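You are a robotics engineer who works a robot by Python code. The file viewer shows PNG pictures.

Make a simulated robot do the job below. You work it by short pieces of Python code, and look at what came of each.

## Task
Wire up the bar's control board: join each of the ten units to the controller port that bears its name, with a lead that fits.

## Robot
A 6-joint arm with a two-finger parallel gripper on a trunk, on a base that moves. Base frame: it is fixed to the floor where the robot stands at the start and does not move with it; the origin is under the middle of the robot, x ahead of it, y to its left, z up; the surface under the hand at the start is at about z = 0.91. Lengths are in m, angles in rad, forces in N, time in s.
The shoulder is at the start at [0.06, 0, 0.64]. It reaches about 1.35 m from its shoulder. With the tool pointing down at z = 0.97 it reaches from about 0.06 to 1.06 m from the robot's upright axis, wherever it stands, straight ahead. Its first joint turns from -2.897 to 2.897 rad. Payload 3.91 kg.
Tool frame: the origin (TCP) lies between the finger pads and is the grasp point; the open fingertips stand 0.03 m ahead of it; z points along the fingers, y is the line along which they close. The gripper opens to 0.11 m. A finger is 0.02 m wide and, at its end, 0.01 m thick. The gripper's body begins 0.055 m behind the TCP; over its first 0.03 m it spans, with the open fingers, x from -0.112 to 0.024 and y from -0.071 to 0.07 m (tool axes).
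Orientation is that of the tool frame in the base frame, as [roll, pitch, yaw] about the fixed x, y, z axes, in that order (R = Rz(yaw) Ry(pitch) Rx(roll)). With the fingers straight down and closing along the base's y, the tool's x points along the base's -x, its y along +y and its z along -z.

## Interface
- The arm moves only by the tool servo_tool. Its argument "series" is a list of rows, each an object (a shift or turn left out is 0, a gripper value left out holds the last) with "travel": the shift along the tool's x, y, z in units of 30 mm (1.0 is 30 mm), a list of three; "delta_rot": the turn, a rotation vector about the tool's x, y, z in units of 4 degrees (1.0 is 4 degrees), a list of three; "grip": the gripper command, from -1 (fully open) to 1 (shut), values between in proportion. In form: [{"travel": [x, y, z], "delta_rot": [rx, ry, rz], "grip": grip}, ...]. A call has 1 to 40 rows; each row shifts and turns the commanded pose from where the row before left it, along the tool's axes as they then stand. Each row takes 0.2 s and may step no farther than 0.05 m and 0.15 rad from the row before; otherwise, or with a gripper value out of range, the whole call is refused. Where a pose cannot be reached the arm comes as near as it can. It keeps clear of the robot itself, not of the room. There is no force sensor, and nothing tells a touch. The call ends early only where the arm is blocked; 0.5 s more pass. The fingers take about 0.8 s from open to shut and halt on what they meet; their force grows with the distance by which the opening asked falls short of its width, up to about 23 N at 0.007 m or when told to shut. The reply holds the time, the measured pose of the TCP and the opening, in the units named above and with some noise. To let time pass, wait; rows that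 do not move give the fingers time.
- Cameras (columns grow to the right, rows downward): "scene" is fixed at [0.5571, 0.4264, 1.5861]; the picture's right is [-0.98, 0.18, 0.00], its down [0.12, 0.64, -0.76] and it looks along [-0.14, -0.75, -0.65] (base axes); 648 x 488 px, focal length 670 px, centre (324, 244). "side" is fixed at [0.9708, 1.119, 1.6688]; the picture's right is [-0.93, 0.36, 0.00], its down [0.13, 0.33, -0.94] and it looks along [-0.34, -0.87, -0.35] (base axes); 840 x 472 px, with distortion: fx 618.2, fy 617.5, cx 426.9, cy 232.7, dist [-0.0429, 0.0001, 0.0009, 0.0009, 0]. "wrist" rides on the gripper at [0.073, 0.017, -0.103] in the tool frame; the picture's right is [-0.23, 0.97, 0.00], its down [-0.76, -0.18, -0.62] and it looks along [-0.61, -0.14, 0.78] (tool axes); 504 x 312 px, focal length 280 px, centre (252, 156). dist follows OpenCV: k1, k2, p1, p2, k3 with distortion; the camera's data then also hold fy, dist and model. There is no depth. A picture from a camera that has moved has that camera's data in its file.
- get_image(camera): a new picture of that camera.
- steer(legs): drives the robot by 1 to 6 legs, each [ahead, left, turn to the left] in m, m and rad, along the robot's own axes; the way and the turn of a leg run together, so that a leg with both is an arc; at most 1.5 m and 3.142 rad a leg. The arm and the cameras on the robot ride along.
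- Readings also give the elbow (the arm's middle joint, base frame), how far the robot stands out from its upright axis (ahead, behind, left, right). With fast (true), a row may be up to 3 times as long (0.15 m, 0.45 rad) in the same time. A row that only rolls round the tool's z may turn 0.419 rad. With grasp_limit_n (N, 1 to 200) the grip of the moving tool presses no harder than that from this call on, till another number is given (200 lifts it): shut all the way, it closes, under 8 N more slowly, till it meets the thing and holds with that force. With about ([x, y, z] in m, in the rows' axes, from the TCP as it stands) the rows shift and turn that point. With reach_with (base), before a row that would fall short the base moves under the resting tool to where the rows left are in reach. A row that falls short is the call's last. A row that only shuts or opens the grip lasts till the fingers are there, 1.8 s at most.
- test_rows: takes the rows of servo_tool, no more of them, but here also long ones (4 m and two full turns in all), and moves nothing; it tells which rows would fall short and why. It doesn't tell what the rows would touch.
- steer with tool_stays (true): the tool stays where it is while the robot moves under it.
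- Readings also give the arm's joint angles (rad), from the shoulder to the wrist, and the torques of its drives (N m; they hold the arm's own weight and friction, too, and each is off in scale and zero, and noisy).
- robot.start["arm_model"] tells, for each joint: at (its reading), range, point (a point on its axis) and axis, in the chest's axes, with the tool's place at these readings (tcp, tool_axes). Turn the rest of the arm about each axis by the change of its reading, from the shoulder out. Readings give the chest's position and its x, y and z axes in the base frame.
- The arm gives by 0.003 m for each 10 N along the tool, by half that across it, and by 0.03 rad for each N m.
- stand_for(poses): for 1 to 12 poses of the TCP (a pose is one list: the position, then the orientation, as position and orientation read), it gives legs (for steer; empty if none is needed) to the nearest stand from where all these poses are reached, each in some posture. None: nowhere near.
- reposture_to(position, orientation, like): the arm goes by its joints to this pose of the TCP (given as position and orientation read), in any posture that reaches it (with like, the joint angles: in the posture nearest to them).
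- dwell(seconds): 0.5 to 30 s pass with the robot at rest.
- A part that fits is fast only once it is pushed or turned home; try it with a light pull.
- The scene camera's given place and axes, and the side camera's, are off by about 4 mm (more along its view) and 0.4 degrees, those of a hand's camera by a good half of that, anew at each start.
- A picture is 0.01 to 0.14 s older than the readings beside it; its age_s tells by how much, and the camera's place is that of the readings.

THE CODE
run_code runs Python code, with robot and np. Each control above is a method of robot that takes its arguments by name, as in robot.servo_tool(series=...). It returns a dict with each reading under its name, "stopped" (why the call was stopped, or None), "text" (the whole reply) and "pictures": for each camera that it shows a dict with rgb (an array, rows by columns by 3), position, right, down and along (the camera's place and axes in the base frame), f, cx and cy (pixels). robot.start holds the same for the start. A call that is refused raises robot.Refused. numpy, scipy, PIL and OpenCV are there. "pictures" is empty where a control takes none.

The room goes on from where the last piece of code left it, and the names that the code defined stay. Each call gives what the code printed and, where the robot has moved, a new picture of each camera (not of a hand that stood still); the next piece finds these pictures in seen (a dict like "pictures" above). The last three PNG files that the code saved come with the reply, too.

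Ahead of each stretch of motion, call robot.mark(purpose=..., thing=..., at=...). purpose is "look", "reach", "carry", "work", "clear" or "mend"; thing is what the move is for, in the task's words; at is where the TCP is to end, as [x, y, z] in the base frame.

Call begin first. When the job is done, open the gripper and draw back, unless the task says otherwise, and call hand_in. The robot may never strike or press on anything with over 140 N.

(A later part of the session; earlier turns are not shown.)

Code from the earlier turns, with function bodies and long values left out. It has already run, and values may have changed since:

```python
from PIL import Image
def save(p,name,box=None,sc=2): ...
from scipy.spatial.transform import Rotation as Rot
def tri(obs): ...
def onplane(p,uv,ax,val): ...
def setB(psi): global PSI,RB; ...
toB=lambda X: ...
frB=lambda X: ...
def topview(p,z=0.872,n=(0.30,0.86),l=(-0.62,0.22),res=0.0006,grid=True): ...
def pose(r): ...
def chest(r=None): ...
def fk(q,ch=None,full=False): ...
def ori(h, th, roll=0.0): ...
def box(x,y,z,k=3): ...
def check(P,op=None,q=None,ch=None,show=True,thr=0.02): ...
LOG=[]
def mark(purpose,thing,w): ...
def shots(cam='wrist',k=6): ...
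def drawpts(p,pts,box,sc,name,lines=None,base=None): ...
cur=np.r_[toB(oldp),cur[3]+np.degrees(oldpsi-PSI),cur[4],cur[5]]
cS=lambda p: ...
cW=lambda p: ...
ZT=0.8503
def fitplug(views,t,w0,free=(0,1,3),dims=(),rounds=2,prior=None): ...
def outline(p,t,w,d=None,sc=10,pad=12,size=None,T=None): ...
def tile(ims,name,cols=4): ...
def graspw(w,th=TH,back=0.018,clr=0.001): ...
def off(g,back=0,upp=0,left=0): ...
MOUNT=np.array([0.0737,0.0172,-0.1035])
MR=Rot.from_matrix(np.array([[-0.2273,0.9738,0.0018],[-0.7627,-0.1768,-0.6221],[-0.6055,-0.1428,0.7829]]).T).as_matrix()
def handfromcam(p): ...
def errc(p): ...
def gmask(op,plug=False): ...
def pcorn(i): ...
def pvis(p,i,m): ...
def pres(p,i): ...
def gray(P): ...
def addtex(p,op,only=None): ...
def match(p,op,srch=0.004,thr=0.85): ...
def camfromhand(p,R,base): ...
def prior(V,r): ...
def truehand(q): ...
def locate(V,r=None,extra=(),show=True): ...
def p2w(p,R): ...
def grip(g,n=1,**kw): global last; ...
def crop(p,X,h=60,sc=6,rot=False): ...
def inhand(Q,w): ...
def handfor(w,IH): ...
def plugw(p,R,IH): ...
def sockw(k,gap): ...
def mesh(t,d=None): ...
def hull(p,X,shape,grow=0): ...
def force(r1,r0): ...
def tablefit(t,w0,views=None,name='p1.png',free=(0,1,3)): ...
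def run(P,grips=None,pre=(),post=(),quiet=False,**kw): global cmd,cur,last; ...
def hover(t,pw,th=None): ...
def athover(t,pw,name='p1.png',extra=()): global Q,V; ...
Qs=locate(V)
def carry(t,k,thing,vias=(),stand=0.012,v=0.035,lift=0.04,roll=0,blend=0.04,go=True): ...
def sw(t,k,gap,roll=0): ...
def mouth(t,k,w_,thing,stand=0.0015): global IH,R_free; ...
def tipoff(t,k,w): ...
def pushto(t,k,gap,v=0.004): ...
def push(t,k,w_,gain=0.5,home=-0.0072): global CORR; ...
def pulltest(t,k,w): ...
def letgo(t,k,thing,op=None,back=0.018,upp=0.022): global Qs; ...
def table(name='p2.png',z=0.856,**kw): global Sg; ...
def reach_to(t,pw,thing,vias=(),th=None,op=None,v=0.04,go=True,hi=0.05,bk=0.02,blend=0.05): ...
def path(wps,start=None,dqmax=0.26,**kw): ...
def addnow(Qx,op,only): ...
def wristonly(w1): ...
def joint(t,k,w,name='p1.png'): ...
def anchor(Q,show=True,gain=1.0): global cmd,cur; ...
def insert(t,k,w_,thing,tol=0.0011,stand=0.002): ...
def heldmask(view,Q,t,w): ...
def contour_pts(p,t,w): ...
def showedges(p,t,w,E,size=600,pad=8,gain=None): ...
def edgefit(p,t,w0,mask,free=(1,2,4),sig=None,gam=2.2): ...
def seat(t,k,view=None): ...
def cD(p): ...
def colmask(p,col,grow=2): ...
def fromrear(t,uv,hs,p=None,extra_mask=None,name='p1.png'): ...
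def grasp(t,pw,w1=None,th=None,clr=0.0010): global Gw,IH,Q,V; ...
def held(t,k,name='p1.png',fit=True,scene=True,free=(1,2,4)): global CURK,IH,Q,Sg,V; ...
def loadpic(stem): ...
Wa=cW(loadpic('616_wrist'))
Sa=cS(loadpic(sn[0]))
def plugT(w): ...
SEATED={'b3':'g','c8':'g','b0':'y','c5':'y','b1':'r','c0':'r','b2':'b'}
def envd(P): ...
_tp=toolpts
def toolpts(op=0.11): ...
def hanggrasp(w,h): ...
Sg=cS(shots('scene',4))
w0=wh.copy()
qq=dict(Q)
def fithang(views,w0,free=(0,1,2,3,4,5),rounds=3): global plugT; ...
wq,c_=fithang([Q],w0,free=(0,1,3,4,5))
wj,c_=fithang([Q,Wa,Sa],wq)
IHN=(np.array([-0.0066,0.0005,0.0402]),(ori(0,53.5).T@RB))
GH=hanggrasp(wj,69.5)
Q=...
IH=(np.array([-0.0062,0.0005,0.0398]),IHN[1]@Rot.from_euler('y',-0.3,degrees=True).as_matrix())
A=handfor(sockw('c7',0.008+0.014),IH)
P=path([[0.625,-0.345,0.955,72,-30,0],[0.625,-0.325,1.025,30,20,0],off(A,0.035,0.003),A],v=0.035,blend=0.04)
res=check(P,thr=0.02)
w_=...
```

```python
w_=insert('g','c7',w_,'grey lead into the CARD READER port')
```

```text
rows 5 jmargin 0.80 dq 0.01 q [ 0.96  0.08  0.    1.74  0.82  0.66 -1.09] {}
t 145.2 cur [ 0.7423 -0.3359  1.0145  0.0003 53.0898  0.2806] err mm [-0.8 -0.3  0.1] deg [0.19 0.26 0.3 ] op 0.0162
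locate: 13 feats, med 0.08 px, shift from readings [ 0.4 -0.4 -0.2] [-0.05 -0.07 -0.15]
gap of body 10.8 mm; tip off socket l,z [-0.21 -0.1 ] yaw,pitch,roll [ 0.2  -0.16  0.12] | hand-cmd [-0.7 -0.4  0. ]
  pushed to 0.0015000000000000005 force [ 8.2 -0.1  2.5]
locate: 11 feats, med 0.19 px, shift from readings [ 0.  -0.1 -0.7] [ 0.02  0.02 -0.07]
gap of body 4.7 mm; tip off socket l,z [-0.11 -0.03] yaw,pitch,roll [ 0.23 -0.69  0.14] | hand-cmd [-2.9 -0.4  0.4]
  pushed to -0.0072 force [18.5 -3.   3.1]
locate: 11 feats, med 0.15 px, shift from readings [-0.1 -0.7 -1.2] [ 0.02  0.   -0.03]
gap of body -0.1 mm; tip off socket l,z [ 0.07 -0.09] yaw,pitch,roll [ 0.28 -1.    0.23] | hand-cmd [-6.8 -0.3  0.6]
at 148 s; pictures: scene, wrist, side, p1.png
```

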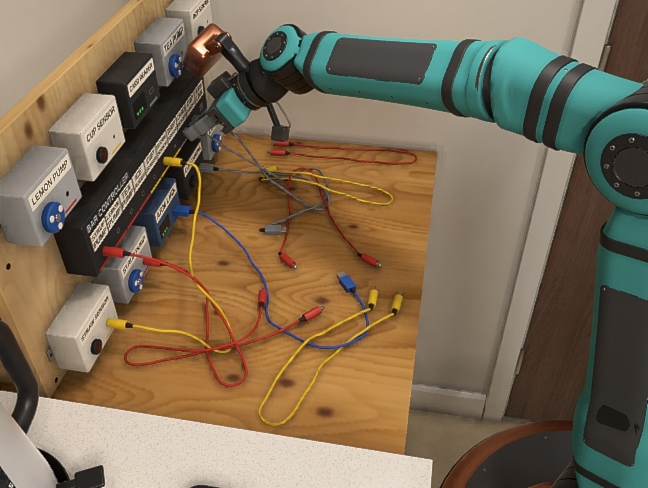

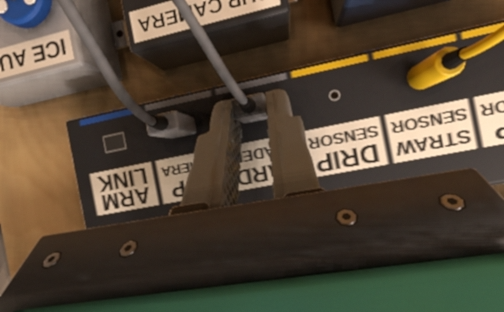

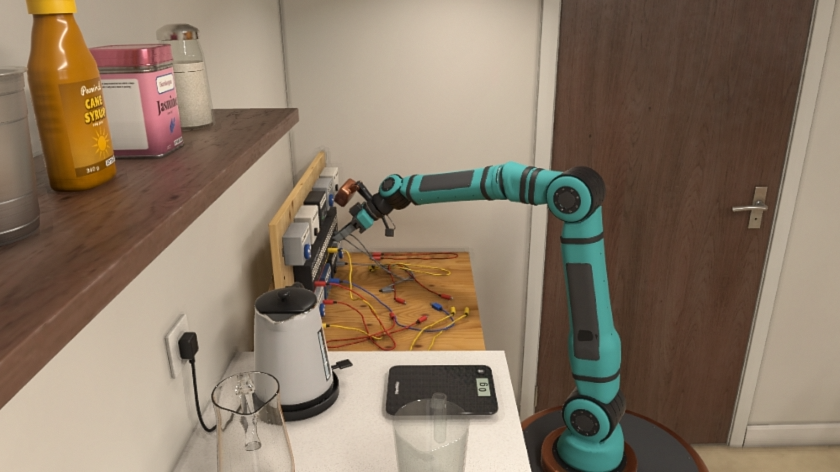

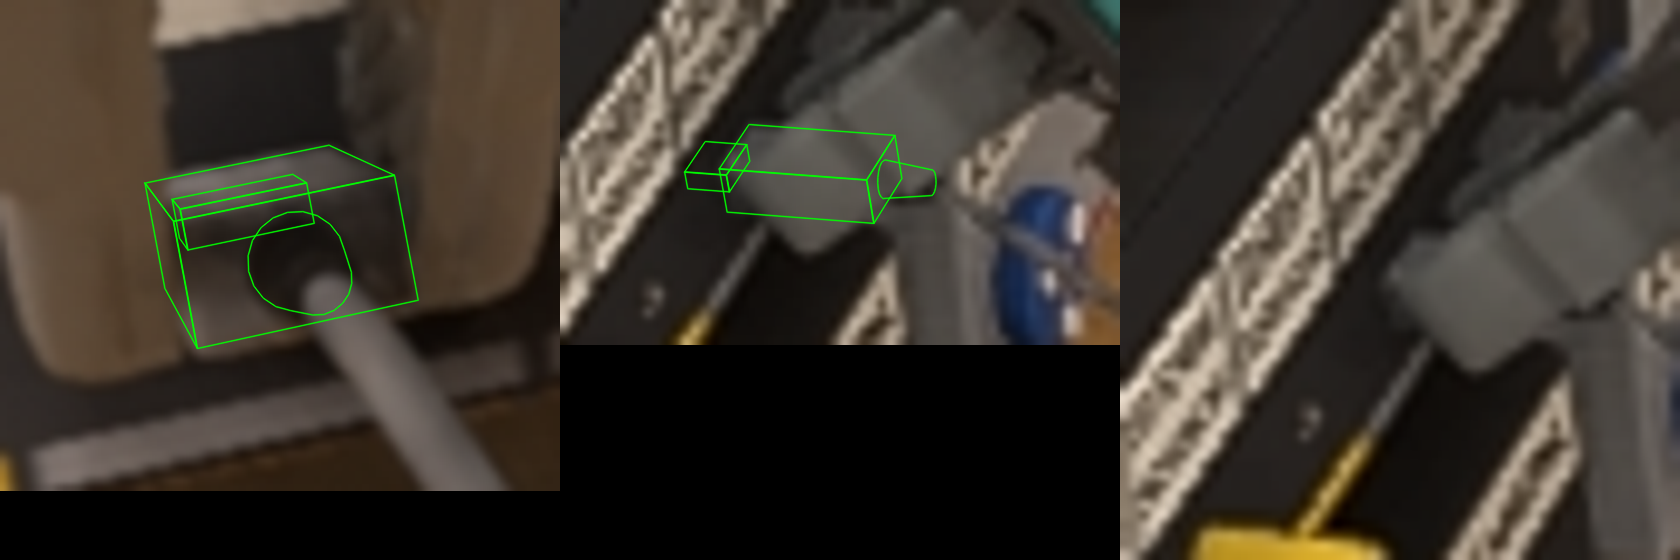

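```python
if pulltest('g','c7',w_):
    letgo('g','c7','grey lead in the CARD READER port',op=0.026);SEATED['c7']='g';table()
    save(Sg,'p3.png',(190,120,430,290),6)
    save(shots('side',4),'p1.png',(335,225,475,310),10)
```

```text
pull: force [-4.7  0.1  0.5]
locate: 11 feats, med 0.13 px, shift from readings [ 0.2 -0.4 -1.2] [ 0.03 -0.07 -0.09]
gap of body -0.1 mm; tip off socket l,z [ 0.06 -0.05] yaw,pitch,roll [ 0.2  -0.21  0.09] | hand-cmd [ 1.5 -0.1  0.1]
  came out by 0.04 mm
locate: 13 feats, med 0.42 px, shift from readings [-0.   1.4 -0.2] [-0.06 -0.2  -0.08]
seated plug off [0.   0.36 0.41 1.08 2.14 0.  ] cost 1.72
at 151 s; pictures: scene, wrist, side, p2.png, p3.png, p1.png
```

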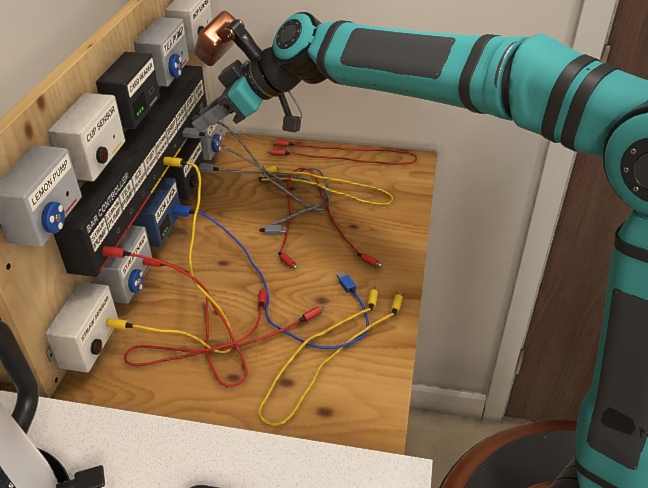

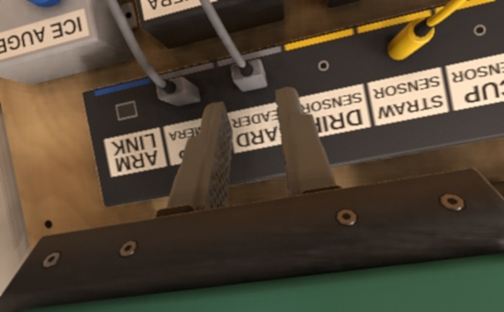

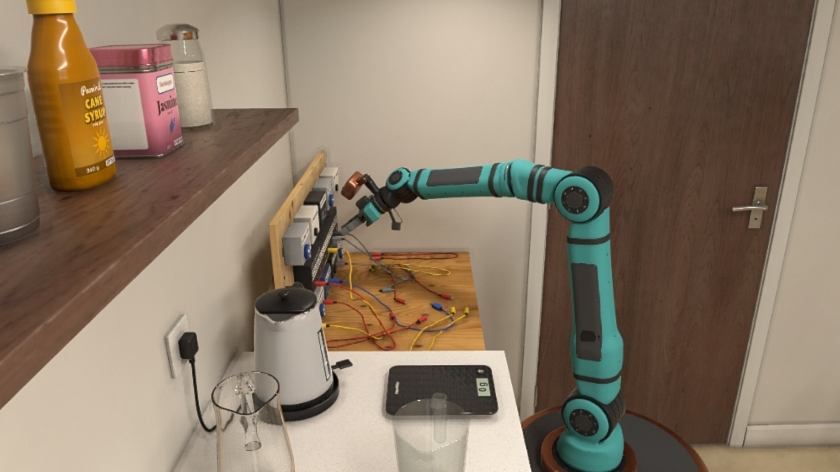

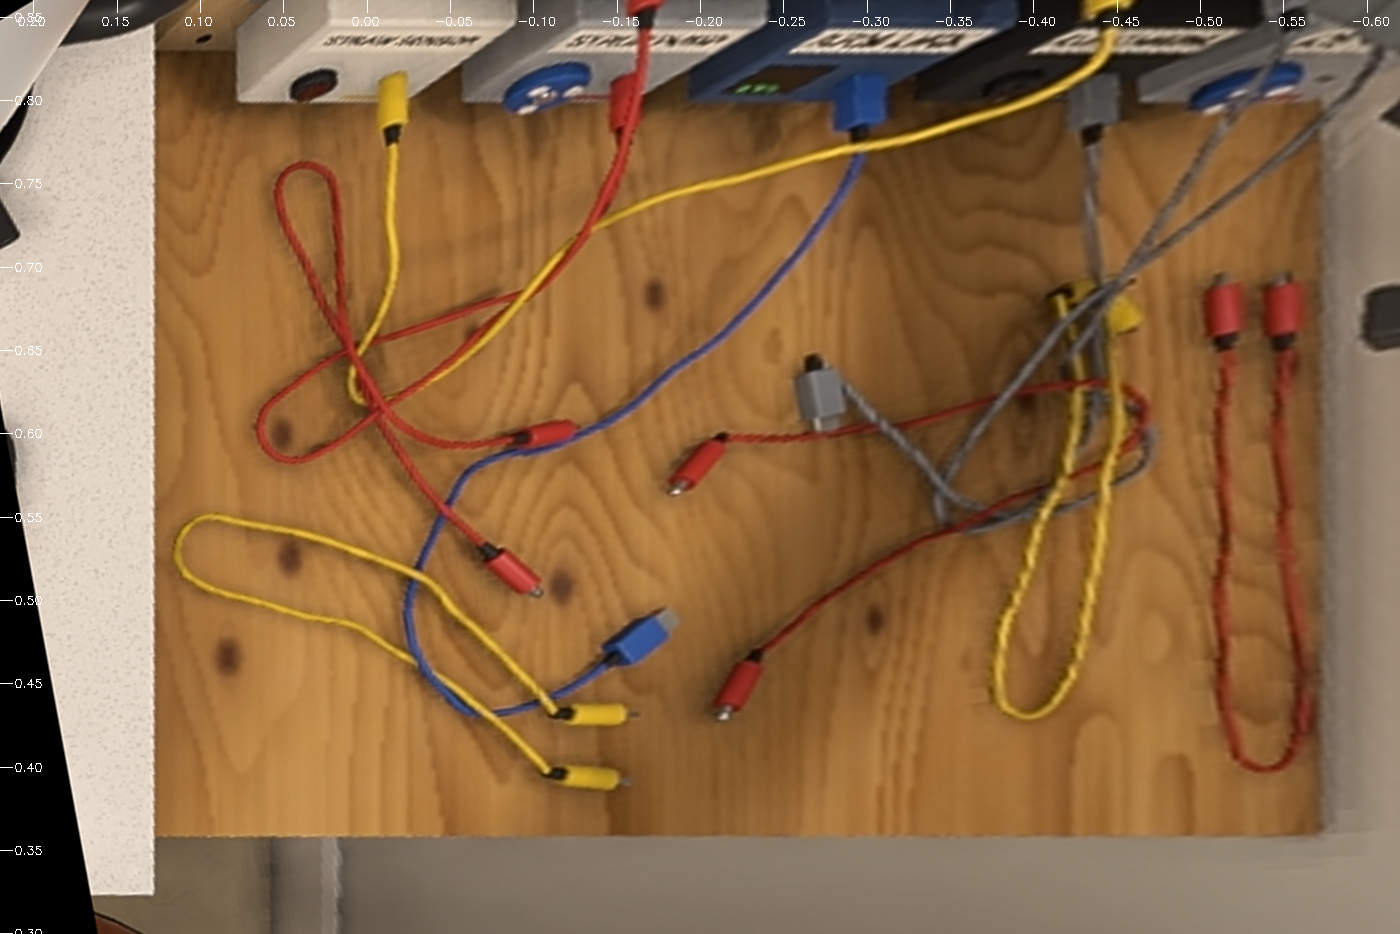

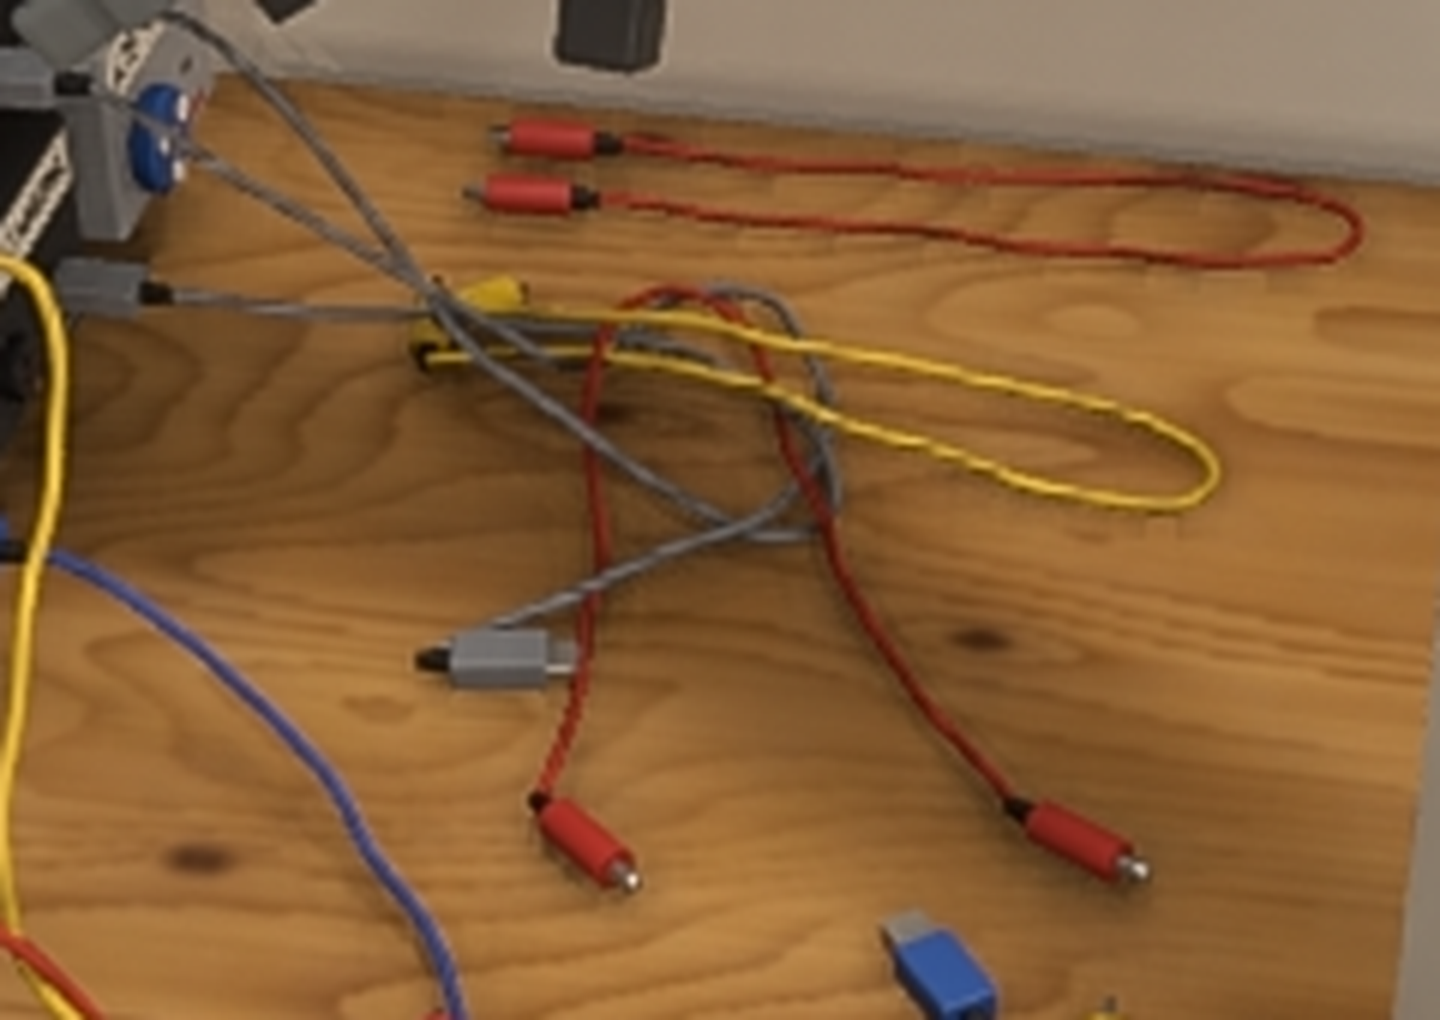

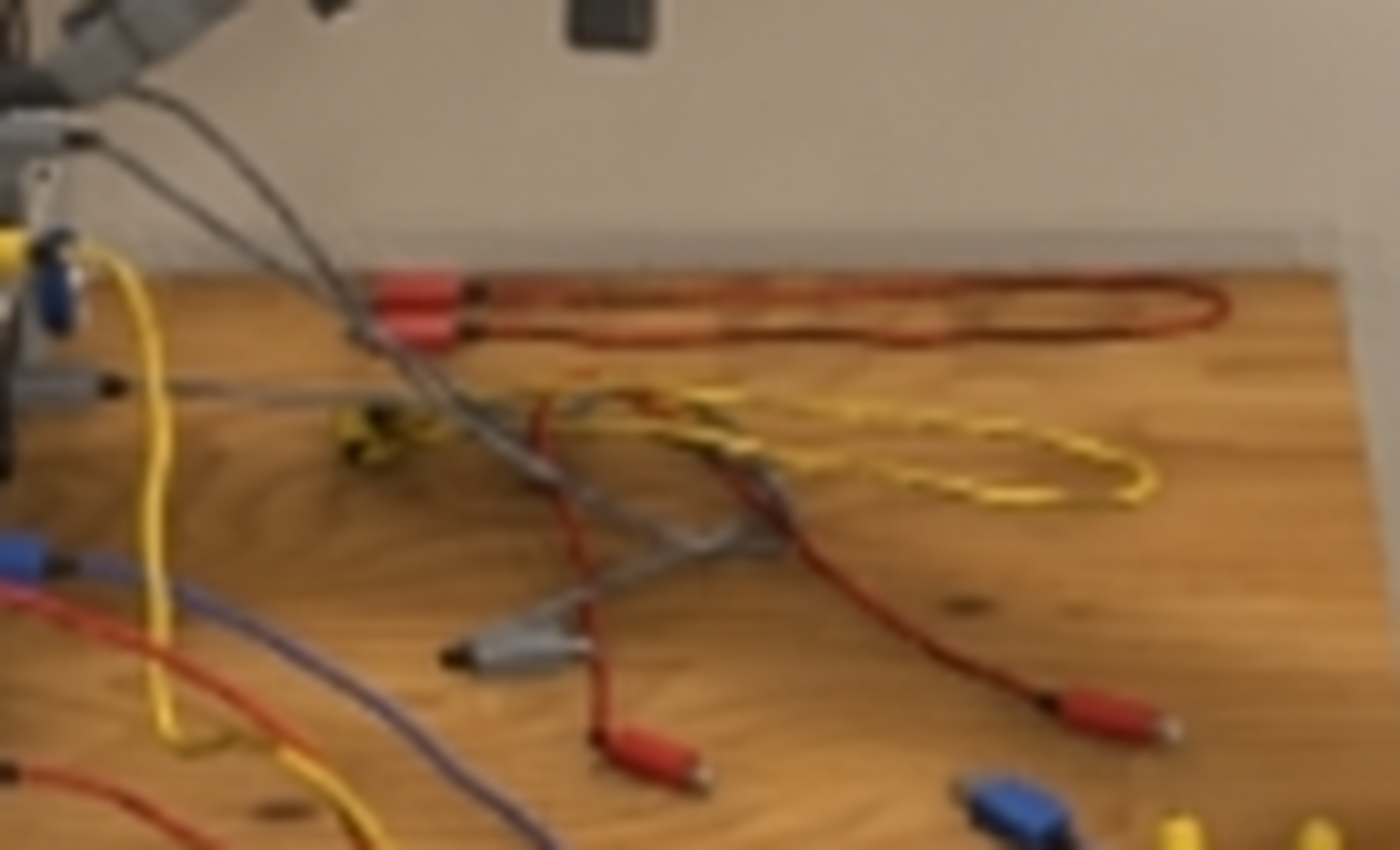

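```python
Dc=cD(shots('side',4))
im=drawpts(Sg,[],(400,370,500,430),12,None,[frB(np.array([[0.15,l_,z_],[0.34,l_,z_]])) for l_,z_ in[(-0.59,0),(-0.61,0)]])
im2=drawpts(Dc,[],(715,410,840,465),10,None,[frB(np.array([[-1.2,l_,z_],[-0.65,l_,z_]])) for l_,z_ in[(-0.58,0),(-0.62,0)]])
tile([im,im2],'p1.png',1)
for uv in [(414,408.5),(478,418)]: print(toB(onplane(Sg,uv,2,0)))
print([toB(onplane(Sg,uv,2,ZT)) for uv in[(437,151.5),(300,138)]])
```

```text
[ 0.337  -0.5756  0.    ]
[ 0.1584 -0.5759  0.    ]
[array([ 0.3584, -0.5807,  0.8503]), array([ 0.6432, -0.5834,  0.8503])]
at 151 s; pictures: p1.png
```

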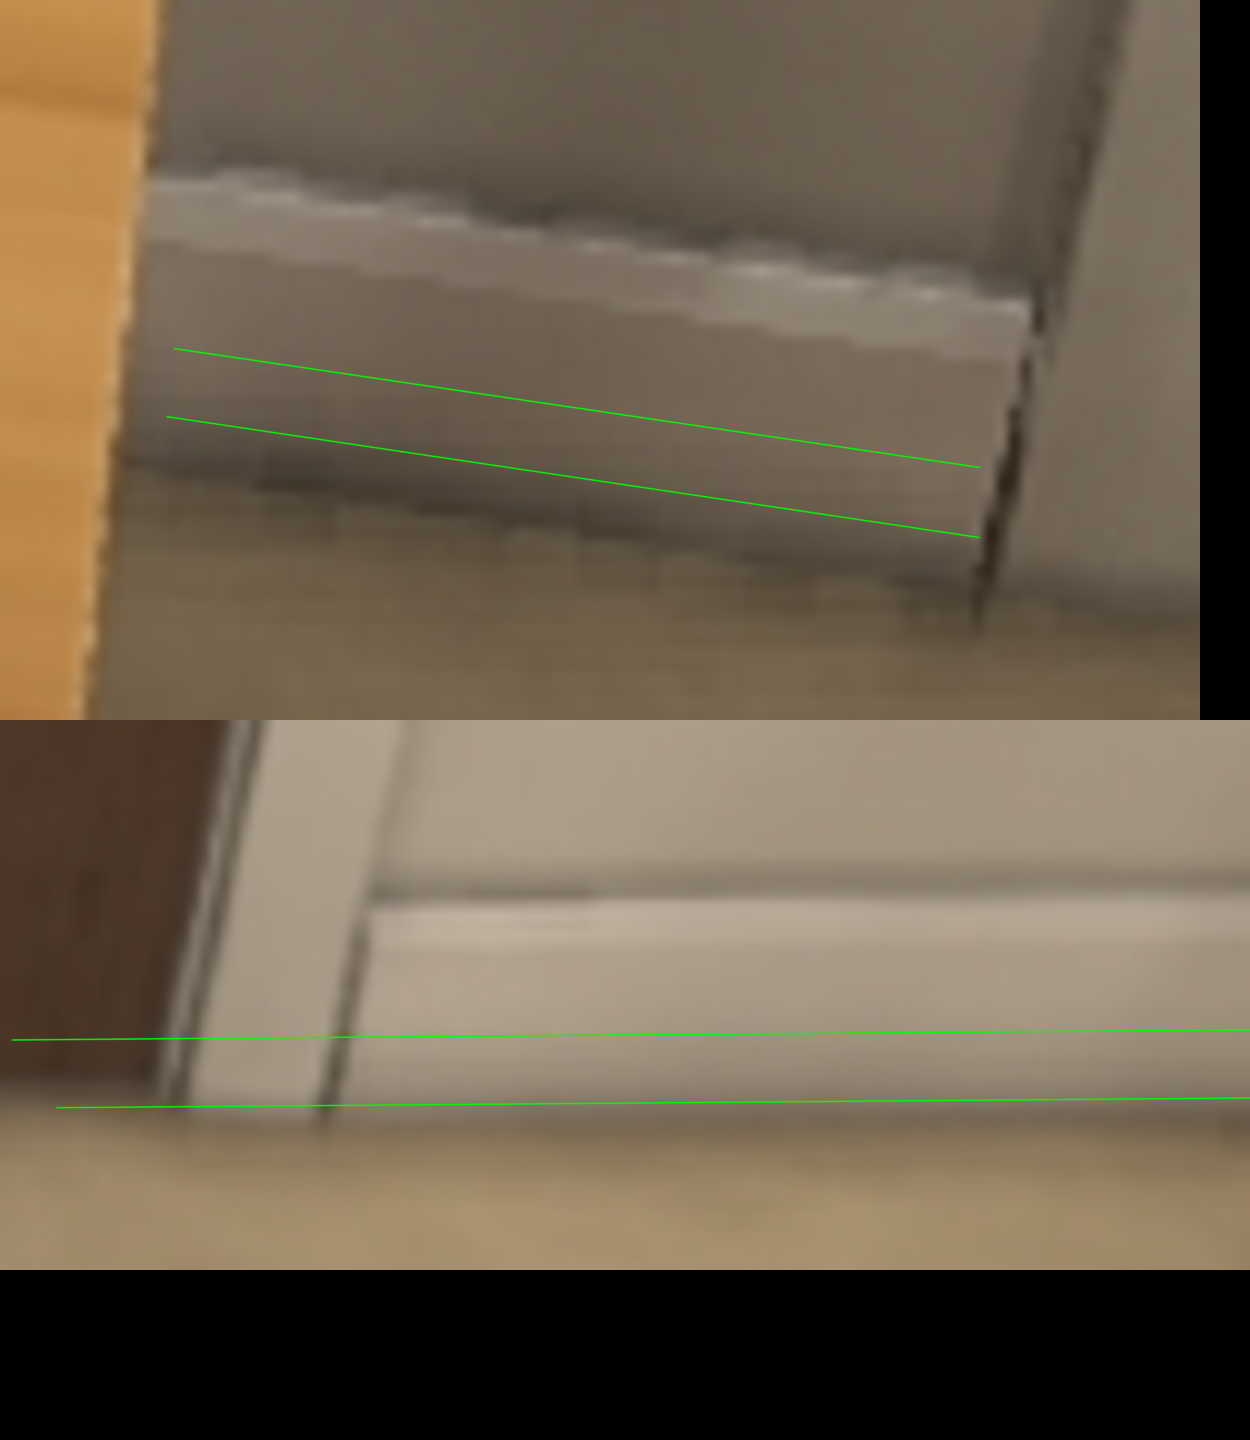

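```python
camT=cW(dict(position=MOUNT,right=MR[:,0],down=MR[:,1],along=MR[:,2],f=280.5,cx=252,cy=156))
for uv in[(39,237),(477,168.5)]: print(onplane(camT,uv,2,-0.055),onplane(camT,uv,0,0.024))
for uv in[(1,306),(503,191)]: print(onplane(camT,uv,0,0.024))
# side view of the body from the saved picture with the hand pointing right
Sx=cS(loadpic('621_scene'));rr=[r_ for c_,r_ in LOG if abs(r_['t']-116.5)<0.1][0];p,R=pose(rr)
def boxlines(x,y,z,p,R):
    B=box(x,y,z,2)@R.T+p;return [B[[i,j]] for i in range(8) for j in range(i) if bin(i^j).count('1')==1]
_,_,pts,axs=fk(np.array(rr['joint angles']),chest(rr),True);wc=p-0.205*R[:,2];a=axs[4];u=np.cross(a,[0,0,1]);u/=np.linalg.norm(u);v=np.cross(a,u);an=np.linspace(0,6.3,30)
circ=[wc+s_*a+0.045*(np.outer(np.cos(an),u)+np.outer(np.sin(an),v)) for s_ in(-0.05,0.05)]
drawpts(Sx,[],(255,200,405,390),6,'p1.png',boxlines((-.024,.024),(-.06,.06),(-.105,-.055),p,R)+circ+boxlines((-.112,-.07),(-.04,.04),(-.125,-.058),p,R))
```

```text
[ 0.0205 -0.0576 -0.055 ] [ 0.024  -0.0526 -0.0582]
[ 0.0203  0.0577 -0.055 ] [ 0.024   0.0548 -0.0584]
[ 0.024  -0.0498 -0.0762]
[ 0.024   0.0555 -0.0652]
at 151 s; pictures: p1.png
```

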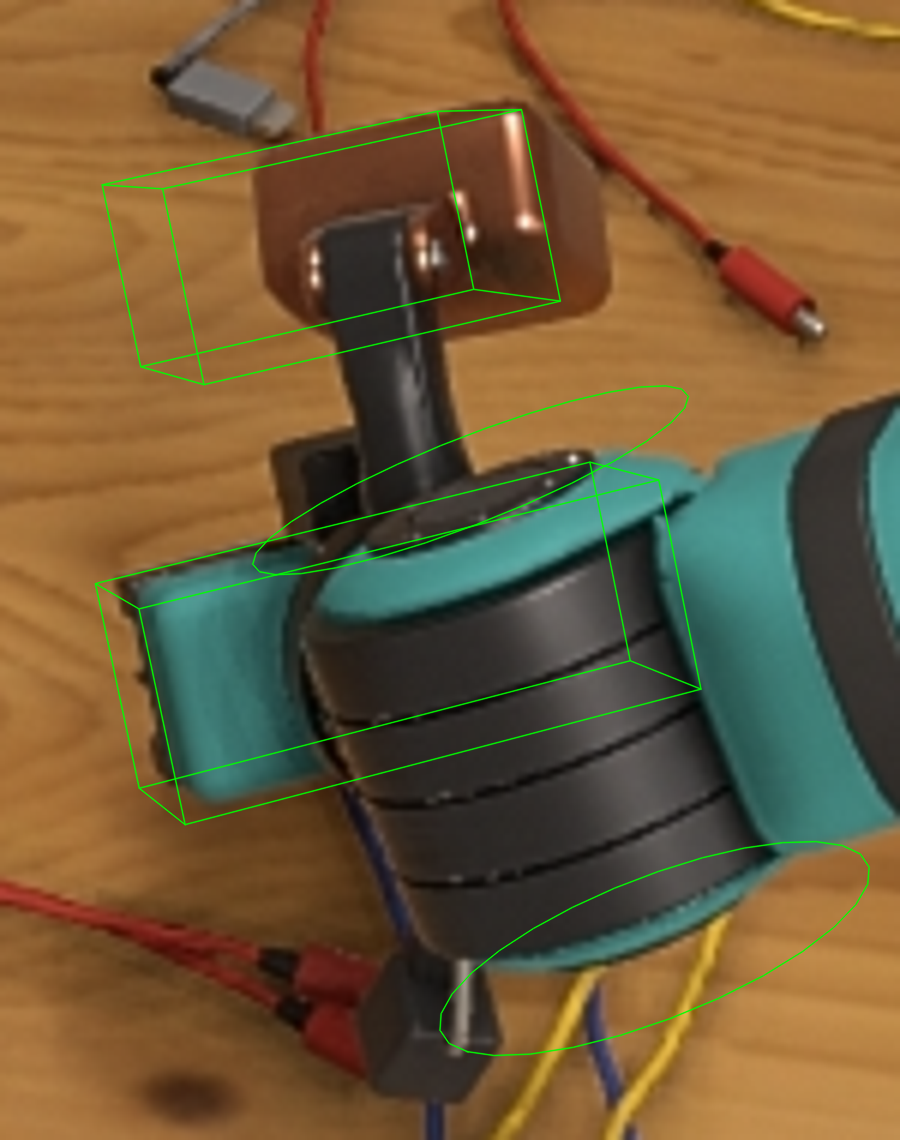

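```python
LW=-0.584
Rz13=Rot.from_euler('z',13.1,degrees=True).as_matrix()
def toolpts(op=0.11):
    P=_tp(op);prof=np.array([(-.066,-.058),(-.100,-.055),(-.110,-.085),(-.120,-.125),(-.09,-.148),(-.08,-.132),(-.066,-.058)])
    prof=np.vstack([np.linspace(a,b_,5,endpoint=False) for a,b_ in zip(prof,prof[1:])]);P['brown']=np.array([[x,y,z] for x,z in prof for y in np.linspace(-.034,.034,7)])@Rz13.T
    P['body']=np.vstack([box((-.024,.024),(-.057,.057),(-.105,-.055),7),box((-.05,-.02),(-.025,.025),(-.11,-.068),3)]);return P
def clear(p,R,q,op,ch=None):
    out={}
    for k,P in toolpts(op).items():
        for e,d in envd(P@R.T+p).items(): out[k,e]=d.min()
    _,_,pts,axs=fk(q,ch,True);w=p-0.205*R[:,2]
    for k,P,r in [('wrist',np.array([w+axs[4]*0.018,w-axs[4]*0.018]),0.047),('flange',np.array([p-0.13*R[:,2],p-0.16*R[:,2]]),0.036),('fore',np.linspace(w,pts[3],8),0.046),('fore2',np.linspace(pts[3],pts[2],3),0.065),('upper',np.linspace(pts[2],pts[1],10),0.07)]:
        for e,d in envd(P).items(): out[k,e]=d.min()-r
    return out
pn,Rn=truehand(Qs)
ims=[drawpts(Sx,toolpts()['brown']@R.T+p,(285,205,375,275),6,None),drawpts(Sg,toolpts()['brown']@Rn.T+pn,(185,0,275,70),6,None)]
S8=cS(shots('scene',10));D8=cD(shots('side',10))
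def bright(p,g): q=dict(p);q['rgb']=np.clip(255*(p['rgb']/255.*g)**0.85,0,255).astype('u1');return q
tile(ims,'p1.png')
drawpts(bright(S8,1.4),[],(245,155,335,215),15,'p2.png');drawpts(bright(D8,1.4),[],(355,250,425,285),19,'p3.png')
```

```text
at 151 s; pictures: p1.png, p2.png, p3.png
```

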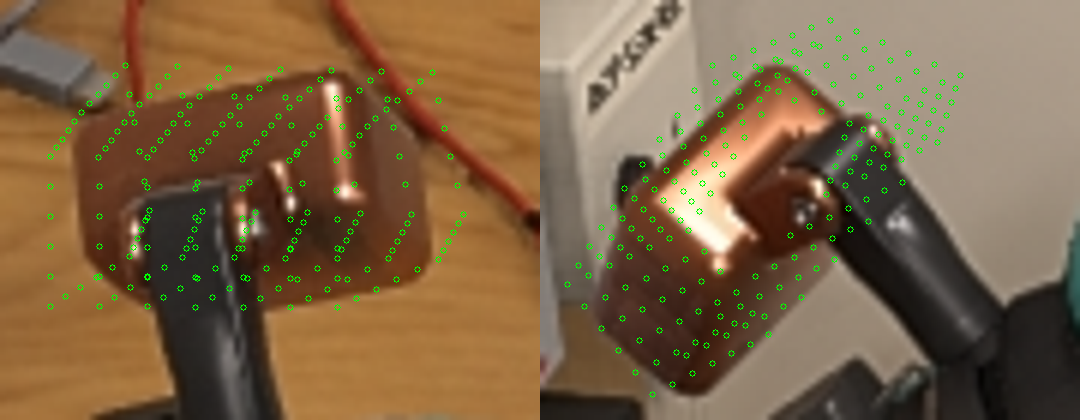

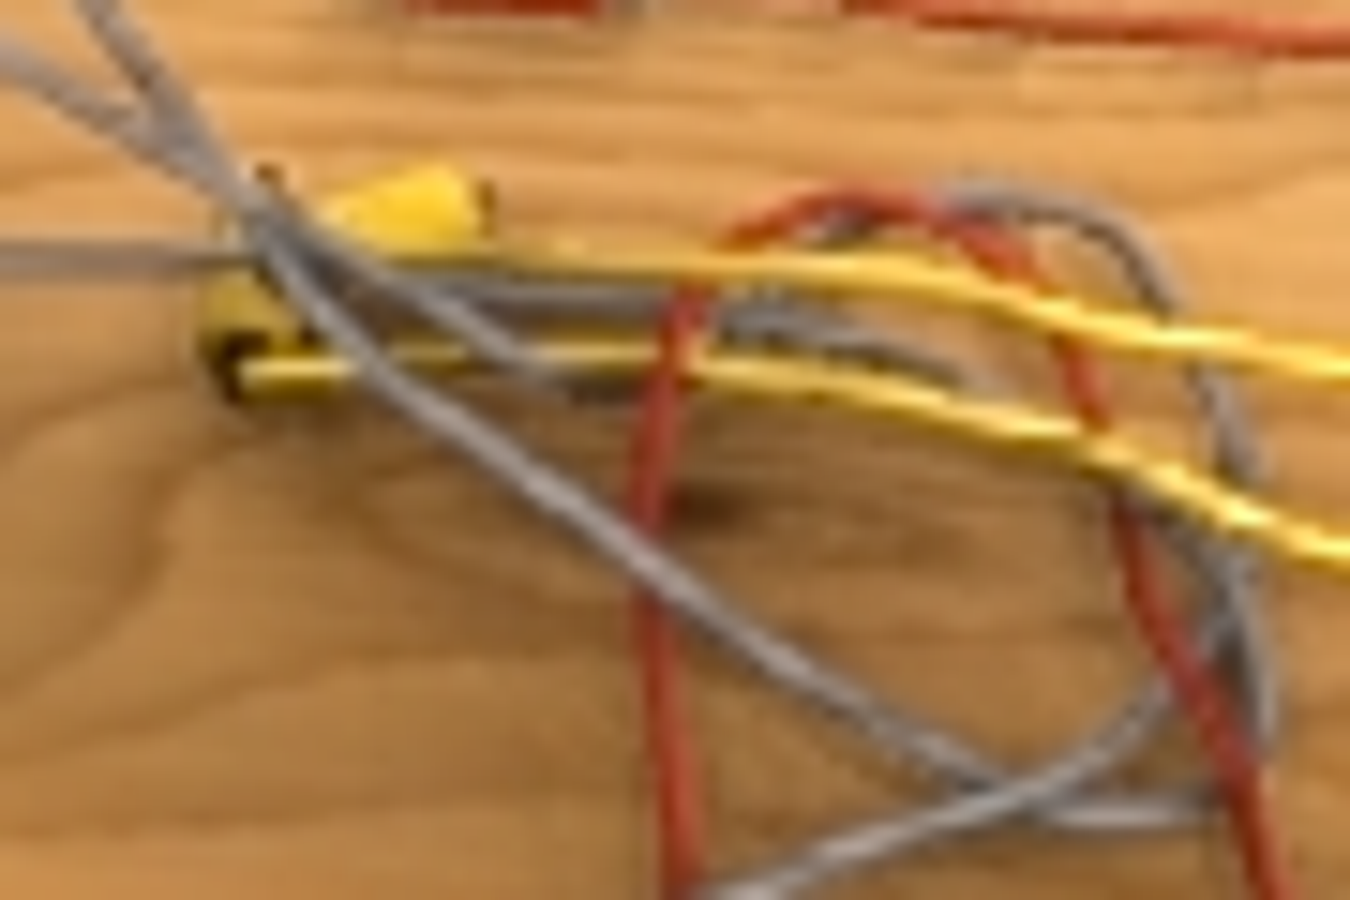

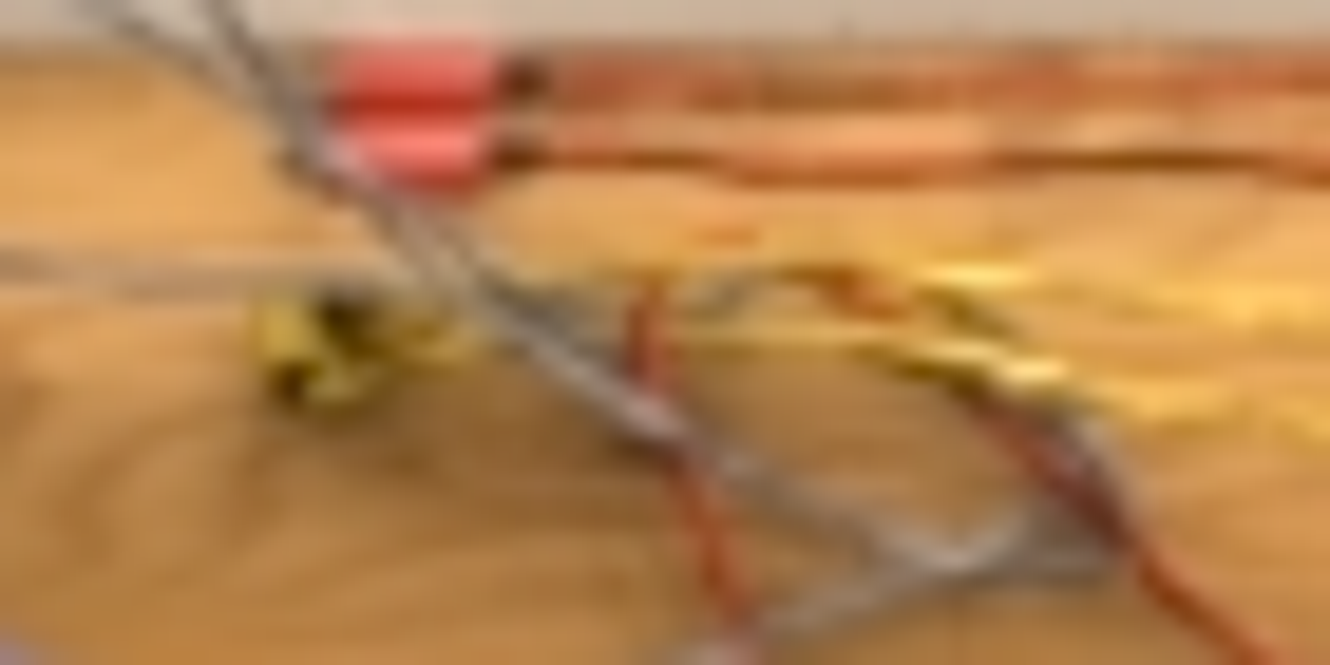

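```python
ims=[topview(S8,ZT+0.002,(0.39,0.54),(-0.50,-0.32),0.00025),topview(D8,ZT+0.002,(0.39,0.54),(-0.50,-0.32),0.00025)];tile(ims,'p1.png')
for nm,u1,u2 in[('apex',(392.3,198.5),(450.3,272.8)),('y1 relief',(260.0,179.0),(369.8,270.0)),('y2 relief',(265.0,172.5),(372.6,266.0)),('r3xy1',(289.5,178.7),(388.7,267.2))]:
    X,e=tri([(S8,u1),(D8,u2)]);print(nm,toB(X),e)
```

```text
apex [ 0.4292 -0.41    0.8461] [array([0.7, 0.4]), array([-0.4, -0.2])]
y1 relief [ 0.6864 -0.4204  0.8527] [array([-0.1, -0.1]), array([0.1, 0. ])]
y2 relief [ 0.6777 -0.4282  0.8633] [array([-0., -0.]), array([0., 0.])]
r3xy1 [ 0.6252 -0.4113  0.8665] [array([0.2, 0.2]), array([-0.1, -0.1])]
at 151 s; pictures: p1.png
```

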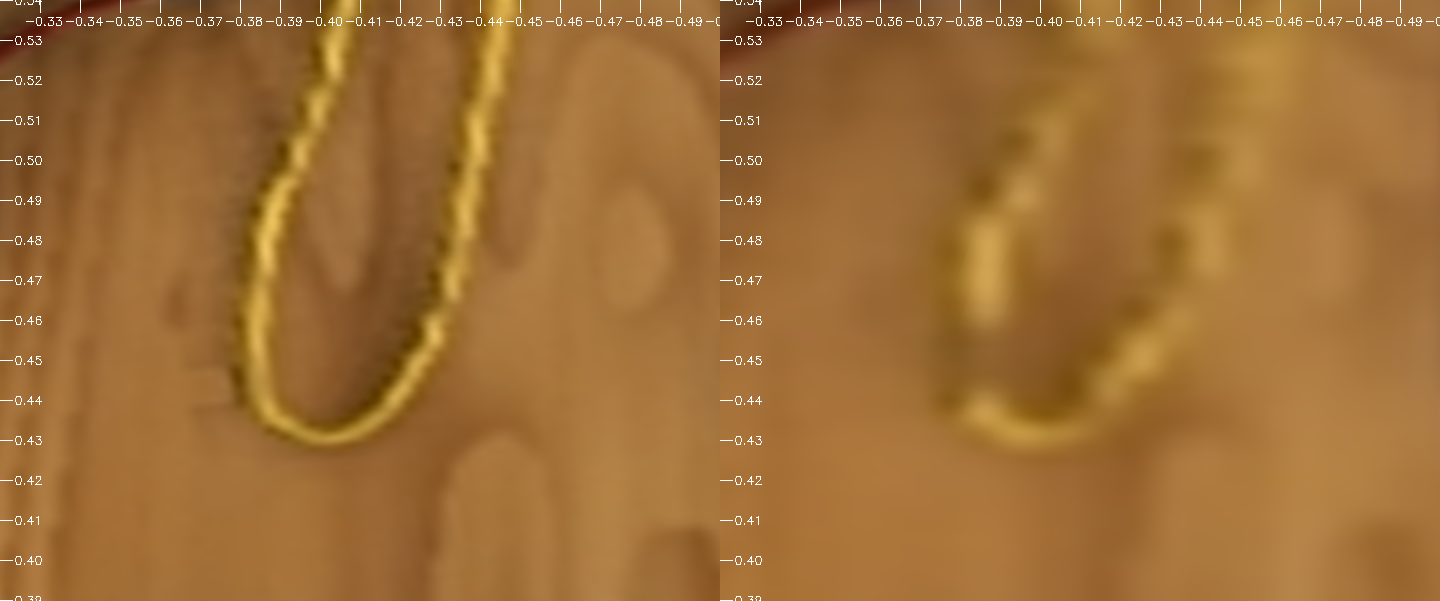

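```python
import inspect
table()
print(cur, SEATED)
```

```text
[ 0.7329 -0.3359  1.0365  0.0003 53.0898  0.2806] {'b3': 'g', 'c8': 'g', 'b0': 'y', 'c5': 'y', 'b1': 'r', 'c0': 'r', 'b2': 'b', 'c7': 'g'}
at 151 s; pictures: p2.png
```

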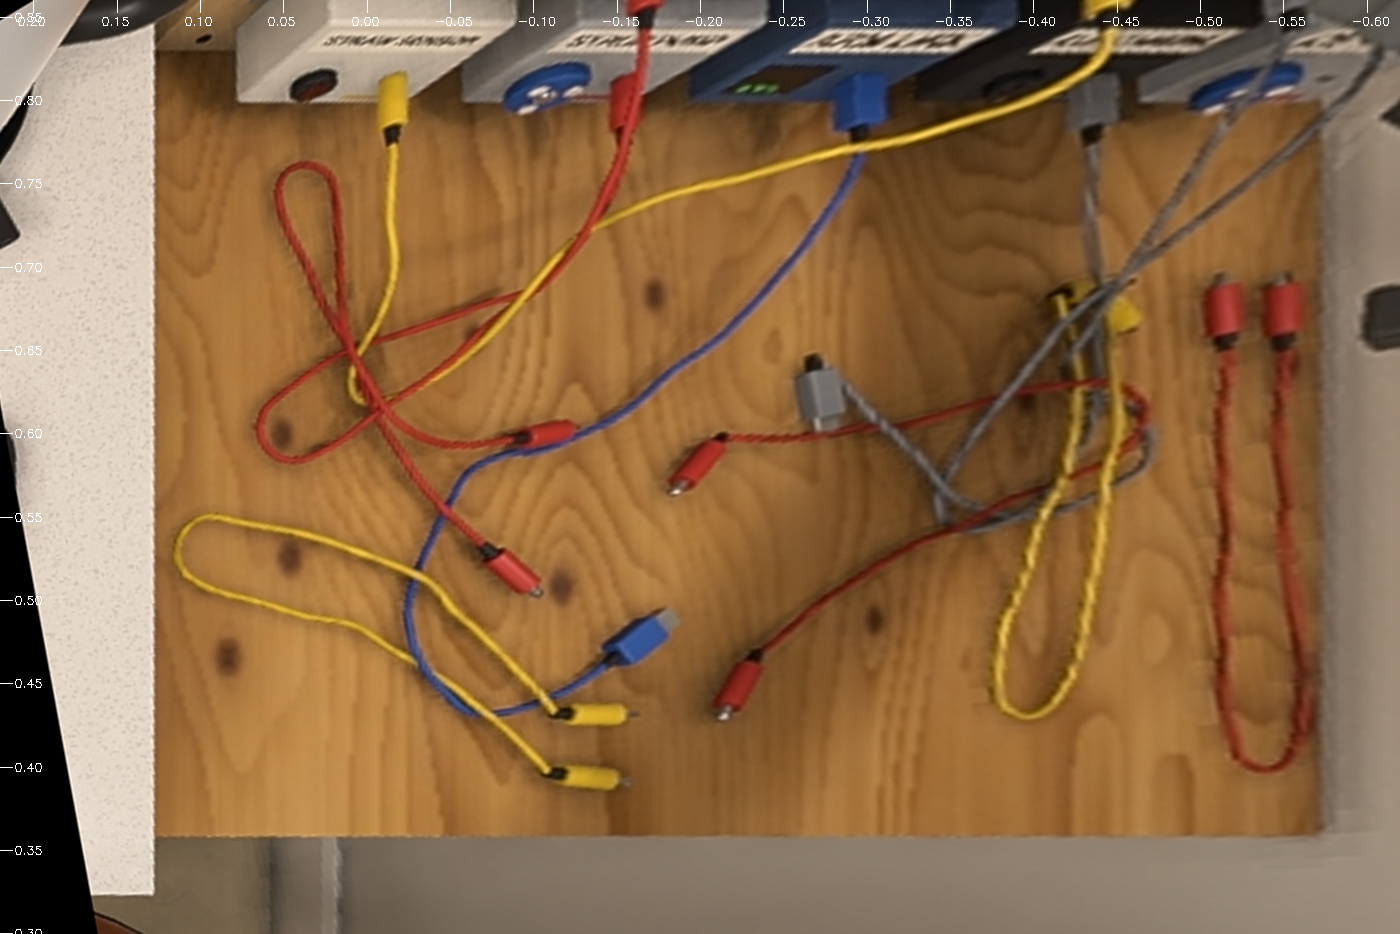

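```python
Dg=cD(shots('side',4))
V=shots()
Image.fromarray(crop(Sg,frB([0.62,-0.42,0.87]),90,6)).save('p1.png')
Image.fromarray(crop(Dg,frB([0.62,-0.42,0.87]),70,8)).save('p2.png')
Image.fromarray(V['rgb'][::-1,::-1]).resize((1260,780),Image.BICUBIC).save('p3.png')
```

```text
at 151 s; pictures: p1.png, p2.png, p3.png
```

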